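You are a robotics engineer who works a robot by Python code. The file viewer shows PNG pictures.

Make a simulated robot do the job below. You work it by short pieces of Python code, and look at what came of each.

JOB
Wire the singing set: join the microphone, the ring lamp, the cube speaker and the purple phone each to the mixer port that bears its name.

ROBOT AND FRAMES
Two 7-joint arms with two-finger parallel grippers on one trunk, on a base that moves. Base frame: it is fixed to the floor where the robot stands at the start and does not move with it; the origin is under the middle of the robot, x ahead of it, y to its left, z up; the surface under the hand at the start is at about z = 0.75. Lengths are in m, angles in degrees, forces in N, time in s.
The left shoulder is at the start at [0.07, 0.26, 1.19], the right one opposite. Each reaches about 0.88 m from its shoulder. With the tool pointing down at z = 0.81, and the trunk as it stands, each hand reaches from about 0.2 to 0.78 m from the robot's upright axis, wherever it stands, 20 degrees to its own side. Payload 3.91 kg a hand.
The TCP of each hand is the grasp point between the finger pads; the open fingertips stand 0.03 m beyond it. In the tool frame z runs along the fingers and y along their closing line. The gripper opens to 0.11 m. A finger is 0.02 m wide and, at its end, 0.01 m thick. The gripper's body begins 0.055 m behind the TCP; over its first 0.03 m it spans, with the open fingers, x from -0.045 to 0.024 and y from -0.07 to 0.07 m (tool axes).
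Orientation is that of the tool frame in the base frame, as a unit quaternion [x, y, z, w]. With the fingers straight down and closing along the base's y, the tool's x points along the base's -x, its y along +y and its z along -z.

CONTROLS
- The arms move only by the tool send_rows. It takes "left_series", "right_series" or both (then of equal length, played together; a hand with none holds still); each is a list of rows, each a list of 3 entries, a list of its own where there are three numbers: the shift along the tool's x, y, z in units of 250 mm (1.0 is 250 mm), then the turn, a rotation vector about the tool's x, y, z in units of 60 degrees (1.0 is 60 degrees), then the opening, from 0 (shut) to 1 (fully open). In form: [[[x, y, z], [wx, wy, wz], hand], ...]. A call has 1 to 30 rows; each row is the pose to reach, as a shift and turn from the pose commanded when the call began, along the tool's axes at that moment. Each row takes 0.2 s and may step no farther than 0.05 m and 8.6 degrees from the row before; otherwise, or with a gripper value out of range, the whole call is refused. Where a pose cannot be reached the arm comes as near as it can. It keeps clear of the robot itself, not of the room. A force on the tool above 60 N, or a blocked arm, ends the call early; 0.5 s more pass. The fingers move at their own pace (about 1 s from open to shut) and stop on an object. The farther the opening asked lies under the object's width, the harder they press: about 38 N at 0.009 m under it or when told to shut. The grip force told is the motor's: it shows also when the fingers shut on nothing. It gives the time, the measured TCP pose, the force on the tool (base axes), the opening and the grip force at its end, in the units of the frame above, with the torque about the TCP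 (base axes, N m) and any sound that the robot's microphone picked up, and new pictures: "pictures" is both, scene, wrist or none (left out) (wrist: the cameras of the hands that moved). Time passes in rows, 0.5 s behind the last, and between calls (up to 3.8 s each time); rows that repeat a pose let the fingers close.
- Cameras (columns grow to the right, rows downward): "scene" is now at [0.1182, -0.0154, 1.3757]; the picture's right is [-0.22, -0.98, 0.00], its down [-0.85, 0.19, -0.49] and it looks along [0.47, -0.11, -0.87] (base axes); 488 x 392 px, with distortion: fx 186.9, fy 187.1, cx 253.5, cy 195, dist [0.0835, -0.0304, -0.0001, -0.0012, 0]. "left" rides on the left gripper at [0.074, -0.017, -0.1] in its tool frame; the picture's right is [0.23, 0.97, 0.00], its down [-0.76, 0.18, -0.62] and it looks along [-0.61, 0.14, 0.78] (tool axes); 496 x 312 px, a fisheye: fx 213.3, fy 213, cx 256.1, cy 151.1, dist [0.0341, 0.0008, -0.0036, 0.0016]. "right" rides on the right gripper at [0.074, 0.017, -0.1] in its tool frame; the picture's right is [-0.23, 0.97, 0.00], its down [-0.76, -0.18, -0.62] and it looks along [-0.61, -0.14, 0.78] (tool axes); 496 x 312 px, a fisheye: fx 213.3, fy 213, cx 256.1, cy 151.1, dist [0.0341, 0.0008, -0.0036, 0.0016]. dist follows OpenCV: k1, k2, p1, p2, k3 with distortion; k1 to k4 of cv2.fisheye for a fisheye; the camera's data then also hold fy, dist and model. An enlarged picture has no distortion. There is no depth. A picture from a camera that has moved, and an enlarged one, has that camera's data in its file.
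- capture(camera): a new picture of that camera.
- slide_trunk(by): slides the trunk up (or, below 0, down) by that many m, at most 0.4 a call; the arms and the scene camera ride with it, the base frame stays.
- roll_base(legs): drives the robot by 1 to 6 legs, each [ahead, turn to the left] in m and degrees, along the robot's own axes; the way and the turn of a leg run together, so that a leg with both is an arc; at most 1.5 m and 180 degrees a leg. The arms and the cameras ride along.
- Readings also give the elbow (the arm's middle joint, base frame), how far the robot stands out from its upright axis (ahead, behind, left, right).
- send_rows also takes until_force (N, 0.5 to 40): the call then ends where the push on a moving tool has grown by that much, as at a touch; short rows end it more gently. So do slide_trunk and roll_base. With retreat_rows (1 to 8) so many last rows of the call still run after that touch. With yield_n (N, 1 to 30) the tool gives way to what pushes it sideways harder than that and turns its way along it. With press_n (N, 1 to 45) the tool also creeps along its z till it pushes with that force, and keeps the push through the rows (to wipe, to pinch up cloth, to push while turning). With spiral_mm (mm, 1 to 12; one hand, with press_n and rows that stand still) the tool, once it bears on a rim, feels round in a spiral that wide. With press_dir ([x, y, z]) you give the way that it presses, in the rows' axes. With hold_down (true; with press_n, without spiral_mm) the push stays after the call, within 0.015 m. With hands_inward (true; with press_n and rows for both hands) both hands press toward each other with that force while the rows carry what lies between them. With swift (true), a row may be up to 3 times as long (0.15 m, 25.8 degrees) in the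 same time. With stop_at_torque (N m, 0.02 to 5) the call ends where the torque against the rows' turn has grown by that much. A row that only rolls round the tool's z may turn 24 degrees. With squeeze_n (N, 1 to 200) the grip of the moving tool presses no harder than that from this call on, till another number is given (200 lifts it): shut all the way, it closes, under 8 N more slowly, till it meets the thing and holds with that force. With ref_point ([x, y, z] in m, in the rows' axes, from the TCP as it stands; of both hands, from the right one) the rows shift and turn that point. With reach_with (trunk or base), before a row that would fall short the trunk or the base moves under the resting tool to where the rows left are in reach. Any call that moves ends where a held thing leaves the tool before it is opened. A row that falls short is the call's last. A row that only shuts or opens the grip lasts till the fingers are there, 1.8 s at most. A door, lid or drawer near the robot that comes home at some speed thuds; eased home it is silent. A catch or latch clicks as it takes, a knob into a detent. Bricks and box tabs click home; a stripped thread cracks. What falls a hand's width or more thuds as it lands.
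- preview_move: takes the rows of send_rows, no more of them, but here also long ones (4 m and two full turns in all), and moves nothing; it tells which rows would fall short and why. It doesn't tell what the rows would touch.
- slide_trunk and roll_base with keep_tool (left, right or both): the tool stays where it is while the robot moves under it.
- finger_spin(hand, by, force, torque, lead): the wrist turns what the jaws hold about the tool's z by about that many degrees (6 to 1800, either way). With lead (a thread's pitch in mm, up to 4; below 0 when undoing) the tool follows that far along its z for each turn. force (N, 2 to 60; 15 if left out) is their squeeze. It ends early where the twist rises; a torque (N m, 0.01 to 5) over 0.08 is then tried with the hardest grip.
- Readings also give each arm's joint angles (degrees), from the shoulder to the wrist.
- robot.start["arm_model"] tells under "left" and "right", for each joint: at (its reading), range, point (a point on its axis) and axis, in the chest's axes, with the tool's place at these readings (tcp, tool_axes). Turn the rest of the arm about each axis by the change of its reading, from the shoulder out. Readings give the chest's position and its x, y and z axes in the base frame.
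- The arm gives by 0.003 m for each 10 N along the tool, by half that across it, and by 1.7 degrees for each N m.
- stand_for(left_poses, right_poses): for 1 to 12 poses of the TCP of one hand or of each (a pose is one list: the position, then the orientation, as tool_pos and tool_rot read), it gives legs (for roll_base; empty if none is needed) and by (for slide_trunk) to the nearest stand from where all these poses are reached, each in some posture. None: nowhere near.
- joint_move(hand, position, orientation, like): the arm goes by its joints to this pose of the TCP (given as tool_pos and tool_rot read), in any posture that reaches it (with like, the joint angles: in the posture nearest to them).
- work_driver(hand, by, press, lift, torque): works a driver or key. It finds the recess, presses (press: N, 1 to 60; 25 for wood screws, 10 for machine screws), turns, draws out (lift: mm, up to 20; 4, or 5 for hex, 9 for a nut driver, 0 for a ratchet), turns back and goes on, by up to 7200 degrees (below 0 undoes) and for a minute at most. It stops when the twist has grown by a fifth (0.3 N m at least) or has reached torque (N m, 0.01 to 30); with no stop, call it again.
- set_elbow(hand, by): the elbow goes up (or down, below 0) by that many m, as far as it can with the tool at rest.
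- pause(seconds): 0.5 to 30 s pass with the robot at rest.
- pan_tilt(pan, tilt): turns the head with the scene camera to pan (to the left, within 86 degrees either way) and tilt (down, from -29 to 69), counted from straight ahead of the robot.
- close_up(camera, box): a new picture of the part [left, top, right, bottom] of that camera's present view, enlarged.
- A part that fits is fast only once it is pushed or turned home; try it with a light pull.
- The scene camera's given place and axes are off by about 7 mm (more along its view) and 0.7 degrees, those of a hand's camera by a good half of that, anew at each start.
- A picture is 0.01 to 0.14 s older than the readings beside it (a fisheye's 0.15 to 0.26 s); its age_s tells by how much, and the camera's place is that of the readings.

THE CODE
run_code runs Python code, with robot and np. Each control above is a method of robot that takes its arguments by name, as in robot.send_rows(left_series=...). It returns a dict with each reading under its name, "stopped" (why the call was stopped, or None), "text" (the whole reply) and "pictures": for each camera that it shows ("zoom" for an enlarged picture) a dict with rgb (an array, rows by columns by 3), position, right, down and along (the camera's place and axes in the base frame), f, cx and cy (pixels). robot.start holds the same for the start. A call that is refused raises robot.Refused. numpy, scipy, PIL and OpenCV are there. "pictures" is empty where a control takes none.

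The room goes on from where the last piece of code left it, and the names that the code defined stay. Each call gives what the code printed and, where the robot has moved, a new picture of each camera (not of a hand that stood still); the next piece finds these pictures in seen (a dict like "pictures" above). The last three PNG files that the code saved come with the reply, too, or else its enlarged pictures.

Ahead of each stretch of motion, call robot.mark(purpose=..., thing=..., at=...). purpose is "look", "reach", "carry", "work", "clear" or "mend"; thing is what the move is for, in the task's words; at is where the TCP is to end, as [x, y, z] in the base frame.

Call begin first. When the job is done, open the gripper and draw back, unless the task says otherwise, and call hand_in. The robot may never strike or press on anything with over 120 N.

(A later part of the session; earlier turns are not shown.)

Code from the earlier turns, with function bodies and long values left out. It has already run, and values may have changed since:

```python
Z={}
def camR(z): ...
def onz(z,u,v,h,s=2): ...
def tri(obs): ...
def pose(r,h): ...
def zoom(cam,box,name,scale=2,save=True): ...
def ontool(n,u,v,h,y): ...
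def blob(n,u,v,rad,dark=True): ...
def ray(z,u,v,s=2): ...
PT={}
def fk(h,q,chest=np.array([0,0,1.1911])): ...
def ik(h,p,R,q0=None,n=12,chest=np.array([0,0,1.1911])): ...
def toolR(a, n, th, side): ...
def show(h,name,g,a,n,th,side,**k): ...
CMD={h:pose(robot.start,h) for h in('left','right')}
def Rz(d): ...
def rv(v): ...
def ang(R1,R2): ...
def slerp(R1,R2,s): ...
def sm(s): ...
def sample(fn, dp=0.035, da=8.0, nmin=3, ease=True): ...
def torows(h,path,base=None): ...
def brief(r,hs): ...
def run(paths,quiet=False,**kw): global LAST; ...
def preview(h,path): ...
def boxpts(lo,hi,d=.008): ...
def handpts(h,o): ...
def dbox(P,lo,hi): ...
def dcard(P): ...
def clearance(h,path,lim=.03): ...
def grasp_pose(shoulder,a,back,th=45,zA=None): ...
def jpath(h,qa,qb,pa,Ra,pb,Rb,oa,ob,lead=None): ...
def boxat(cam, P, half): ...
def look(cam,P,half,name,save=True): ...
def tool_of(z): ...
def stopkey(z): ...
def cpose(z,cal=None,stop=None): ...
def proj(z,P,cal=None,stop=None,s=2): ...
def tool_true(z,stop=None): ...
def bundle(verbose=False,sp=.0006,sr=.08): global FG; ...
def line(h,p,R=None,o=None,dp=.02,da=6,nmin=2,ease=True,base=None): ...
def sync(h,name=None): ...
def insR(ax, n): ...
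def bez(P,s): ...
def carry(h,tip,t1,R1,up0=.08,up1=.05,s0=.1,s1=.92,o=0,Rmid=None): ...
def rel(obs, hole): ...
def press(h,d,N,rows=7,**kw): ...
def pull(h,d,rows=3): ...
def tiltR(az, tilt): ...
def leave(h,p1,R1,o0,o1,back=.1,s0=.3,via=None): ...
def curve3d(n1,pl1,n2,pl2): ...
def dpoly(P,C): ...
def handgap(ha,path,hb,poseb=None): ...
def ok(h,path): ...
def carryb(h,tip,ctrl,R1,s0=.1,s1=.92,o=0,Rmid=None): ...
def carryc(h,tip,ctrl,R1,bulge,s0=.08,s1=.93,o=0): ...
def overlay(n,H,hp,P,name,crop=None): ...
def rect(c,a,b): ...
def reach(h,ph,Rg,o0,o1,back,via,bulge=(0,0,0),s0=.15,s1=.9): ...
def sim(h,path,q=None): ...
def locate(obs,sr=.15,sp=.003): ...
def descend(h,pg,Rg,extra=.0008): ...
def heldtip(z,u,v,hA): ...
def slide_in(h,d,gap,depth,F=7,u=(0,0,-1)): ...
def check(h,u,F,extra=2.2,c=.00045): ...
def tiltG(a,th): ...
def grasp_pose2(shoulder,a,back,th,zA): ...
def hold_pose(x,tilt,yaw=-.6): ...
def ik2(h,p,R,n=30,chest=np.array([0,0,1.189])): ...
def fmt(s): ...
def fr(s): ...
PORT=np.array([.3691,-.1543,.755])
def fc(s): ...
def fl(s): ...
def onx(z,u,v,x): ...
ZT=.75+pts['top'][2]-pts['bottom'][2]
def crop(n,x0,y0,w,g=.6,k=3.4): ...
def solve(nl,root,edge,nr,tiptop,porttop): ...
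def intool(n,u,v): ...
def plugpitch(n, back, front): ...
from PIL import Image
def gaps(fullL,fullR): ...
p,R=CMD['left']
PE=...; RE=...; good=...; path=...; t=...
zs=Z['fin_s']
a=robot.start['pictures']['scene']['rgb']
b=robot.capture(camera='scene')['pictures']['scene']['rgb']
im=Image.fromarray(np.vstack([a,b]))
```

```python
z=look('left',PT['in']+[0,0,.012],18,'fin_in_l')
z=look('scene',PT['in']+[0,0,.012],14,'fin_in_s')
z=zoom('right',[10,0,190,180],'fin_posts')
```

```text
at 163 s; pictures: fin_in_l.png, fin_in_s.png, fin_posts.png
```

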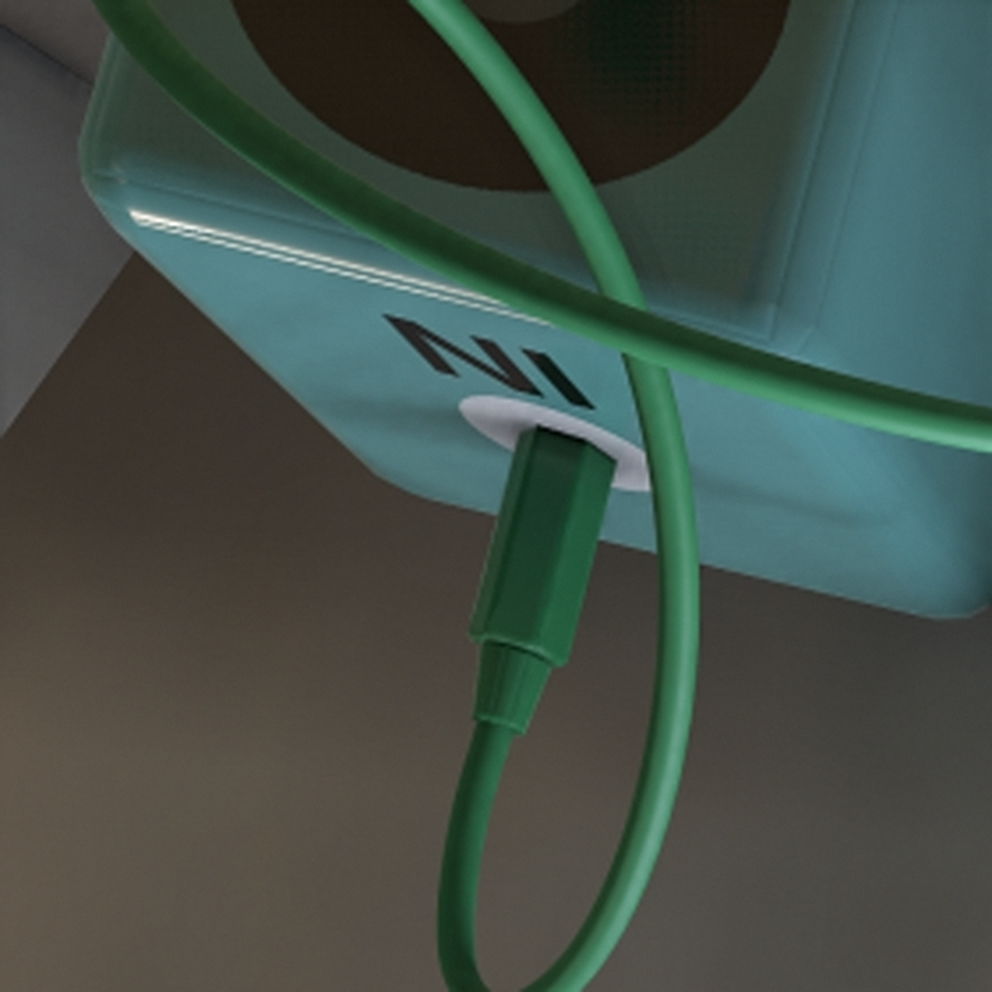

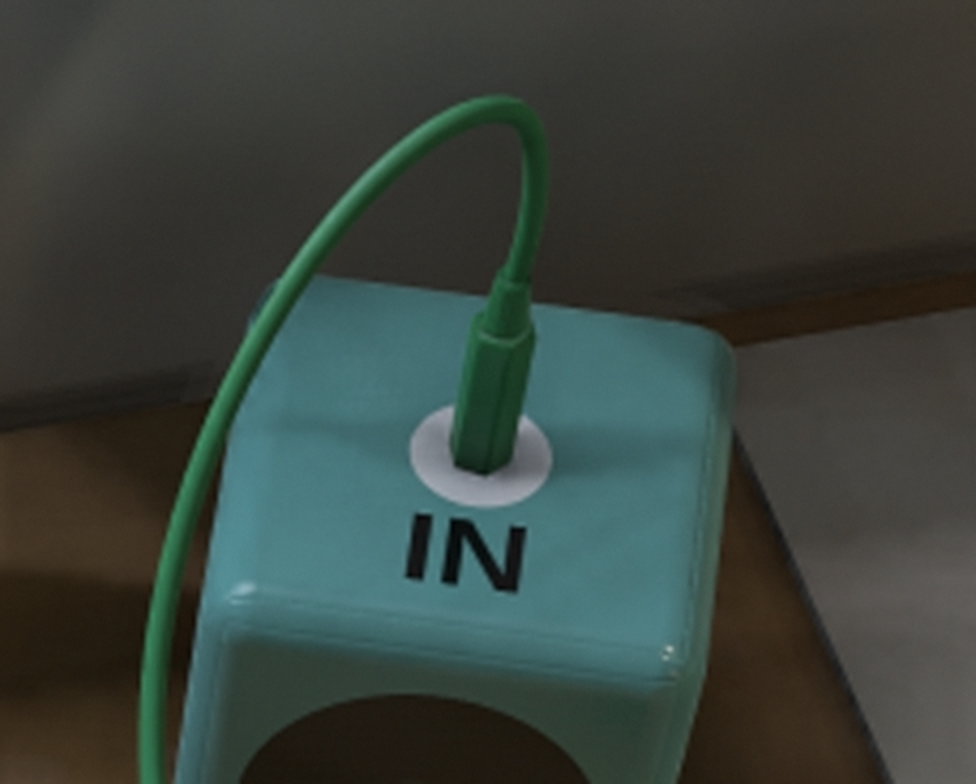

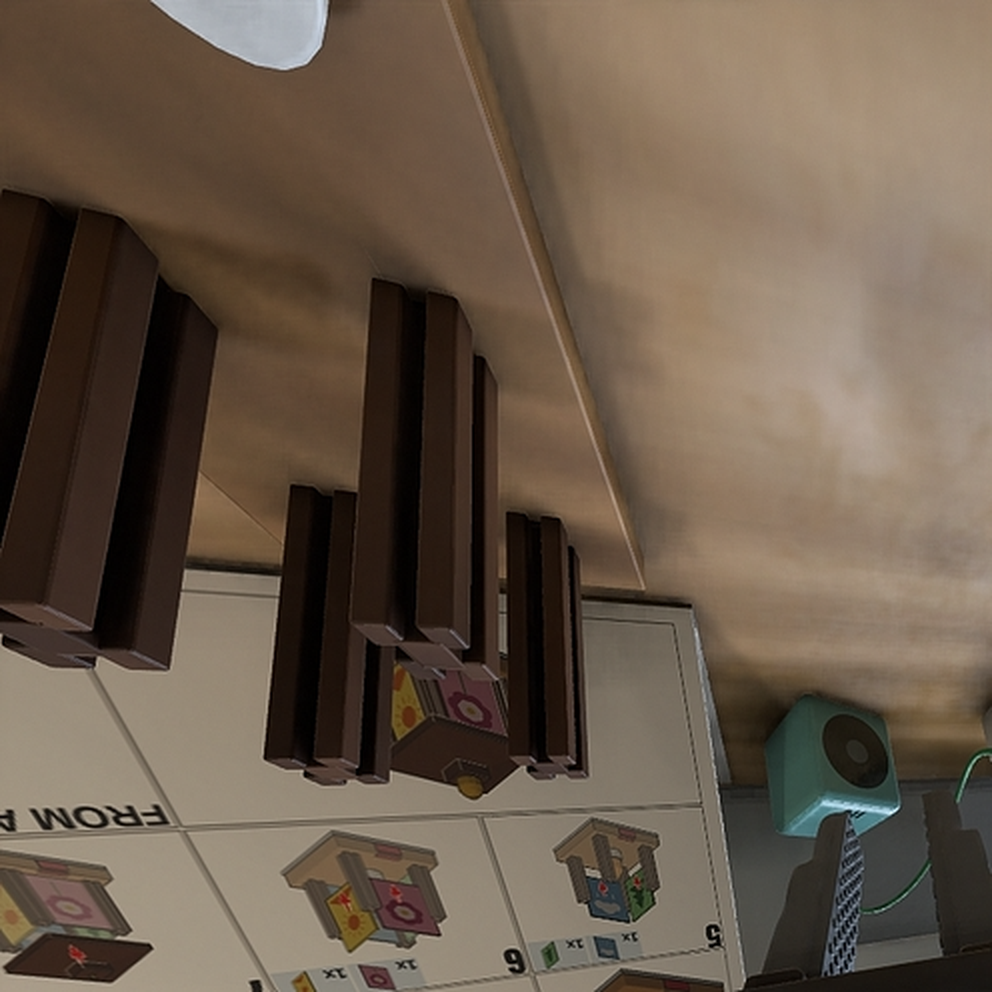

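Request:
hand_in()

```text
Handed in.
```

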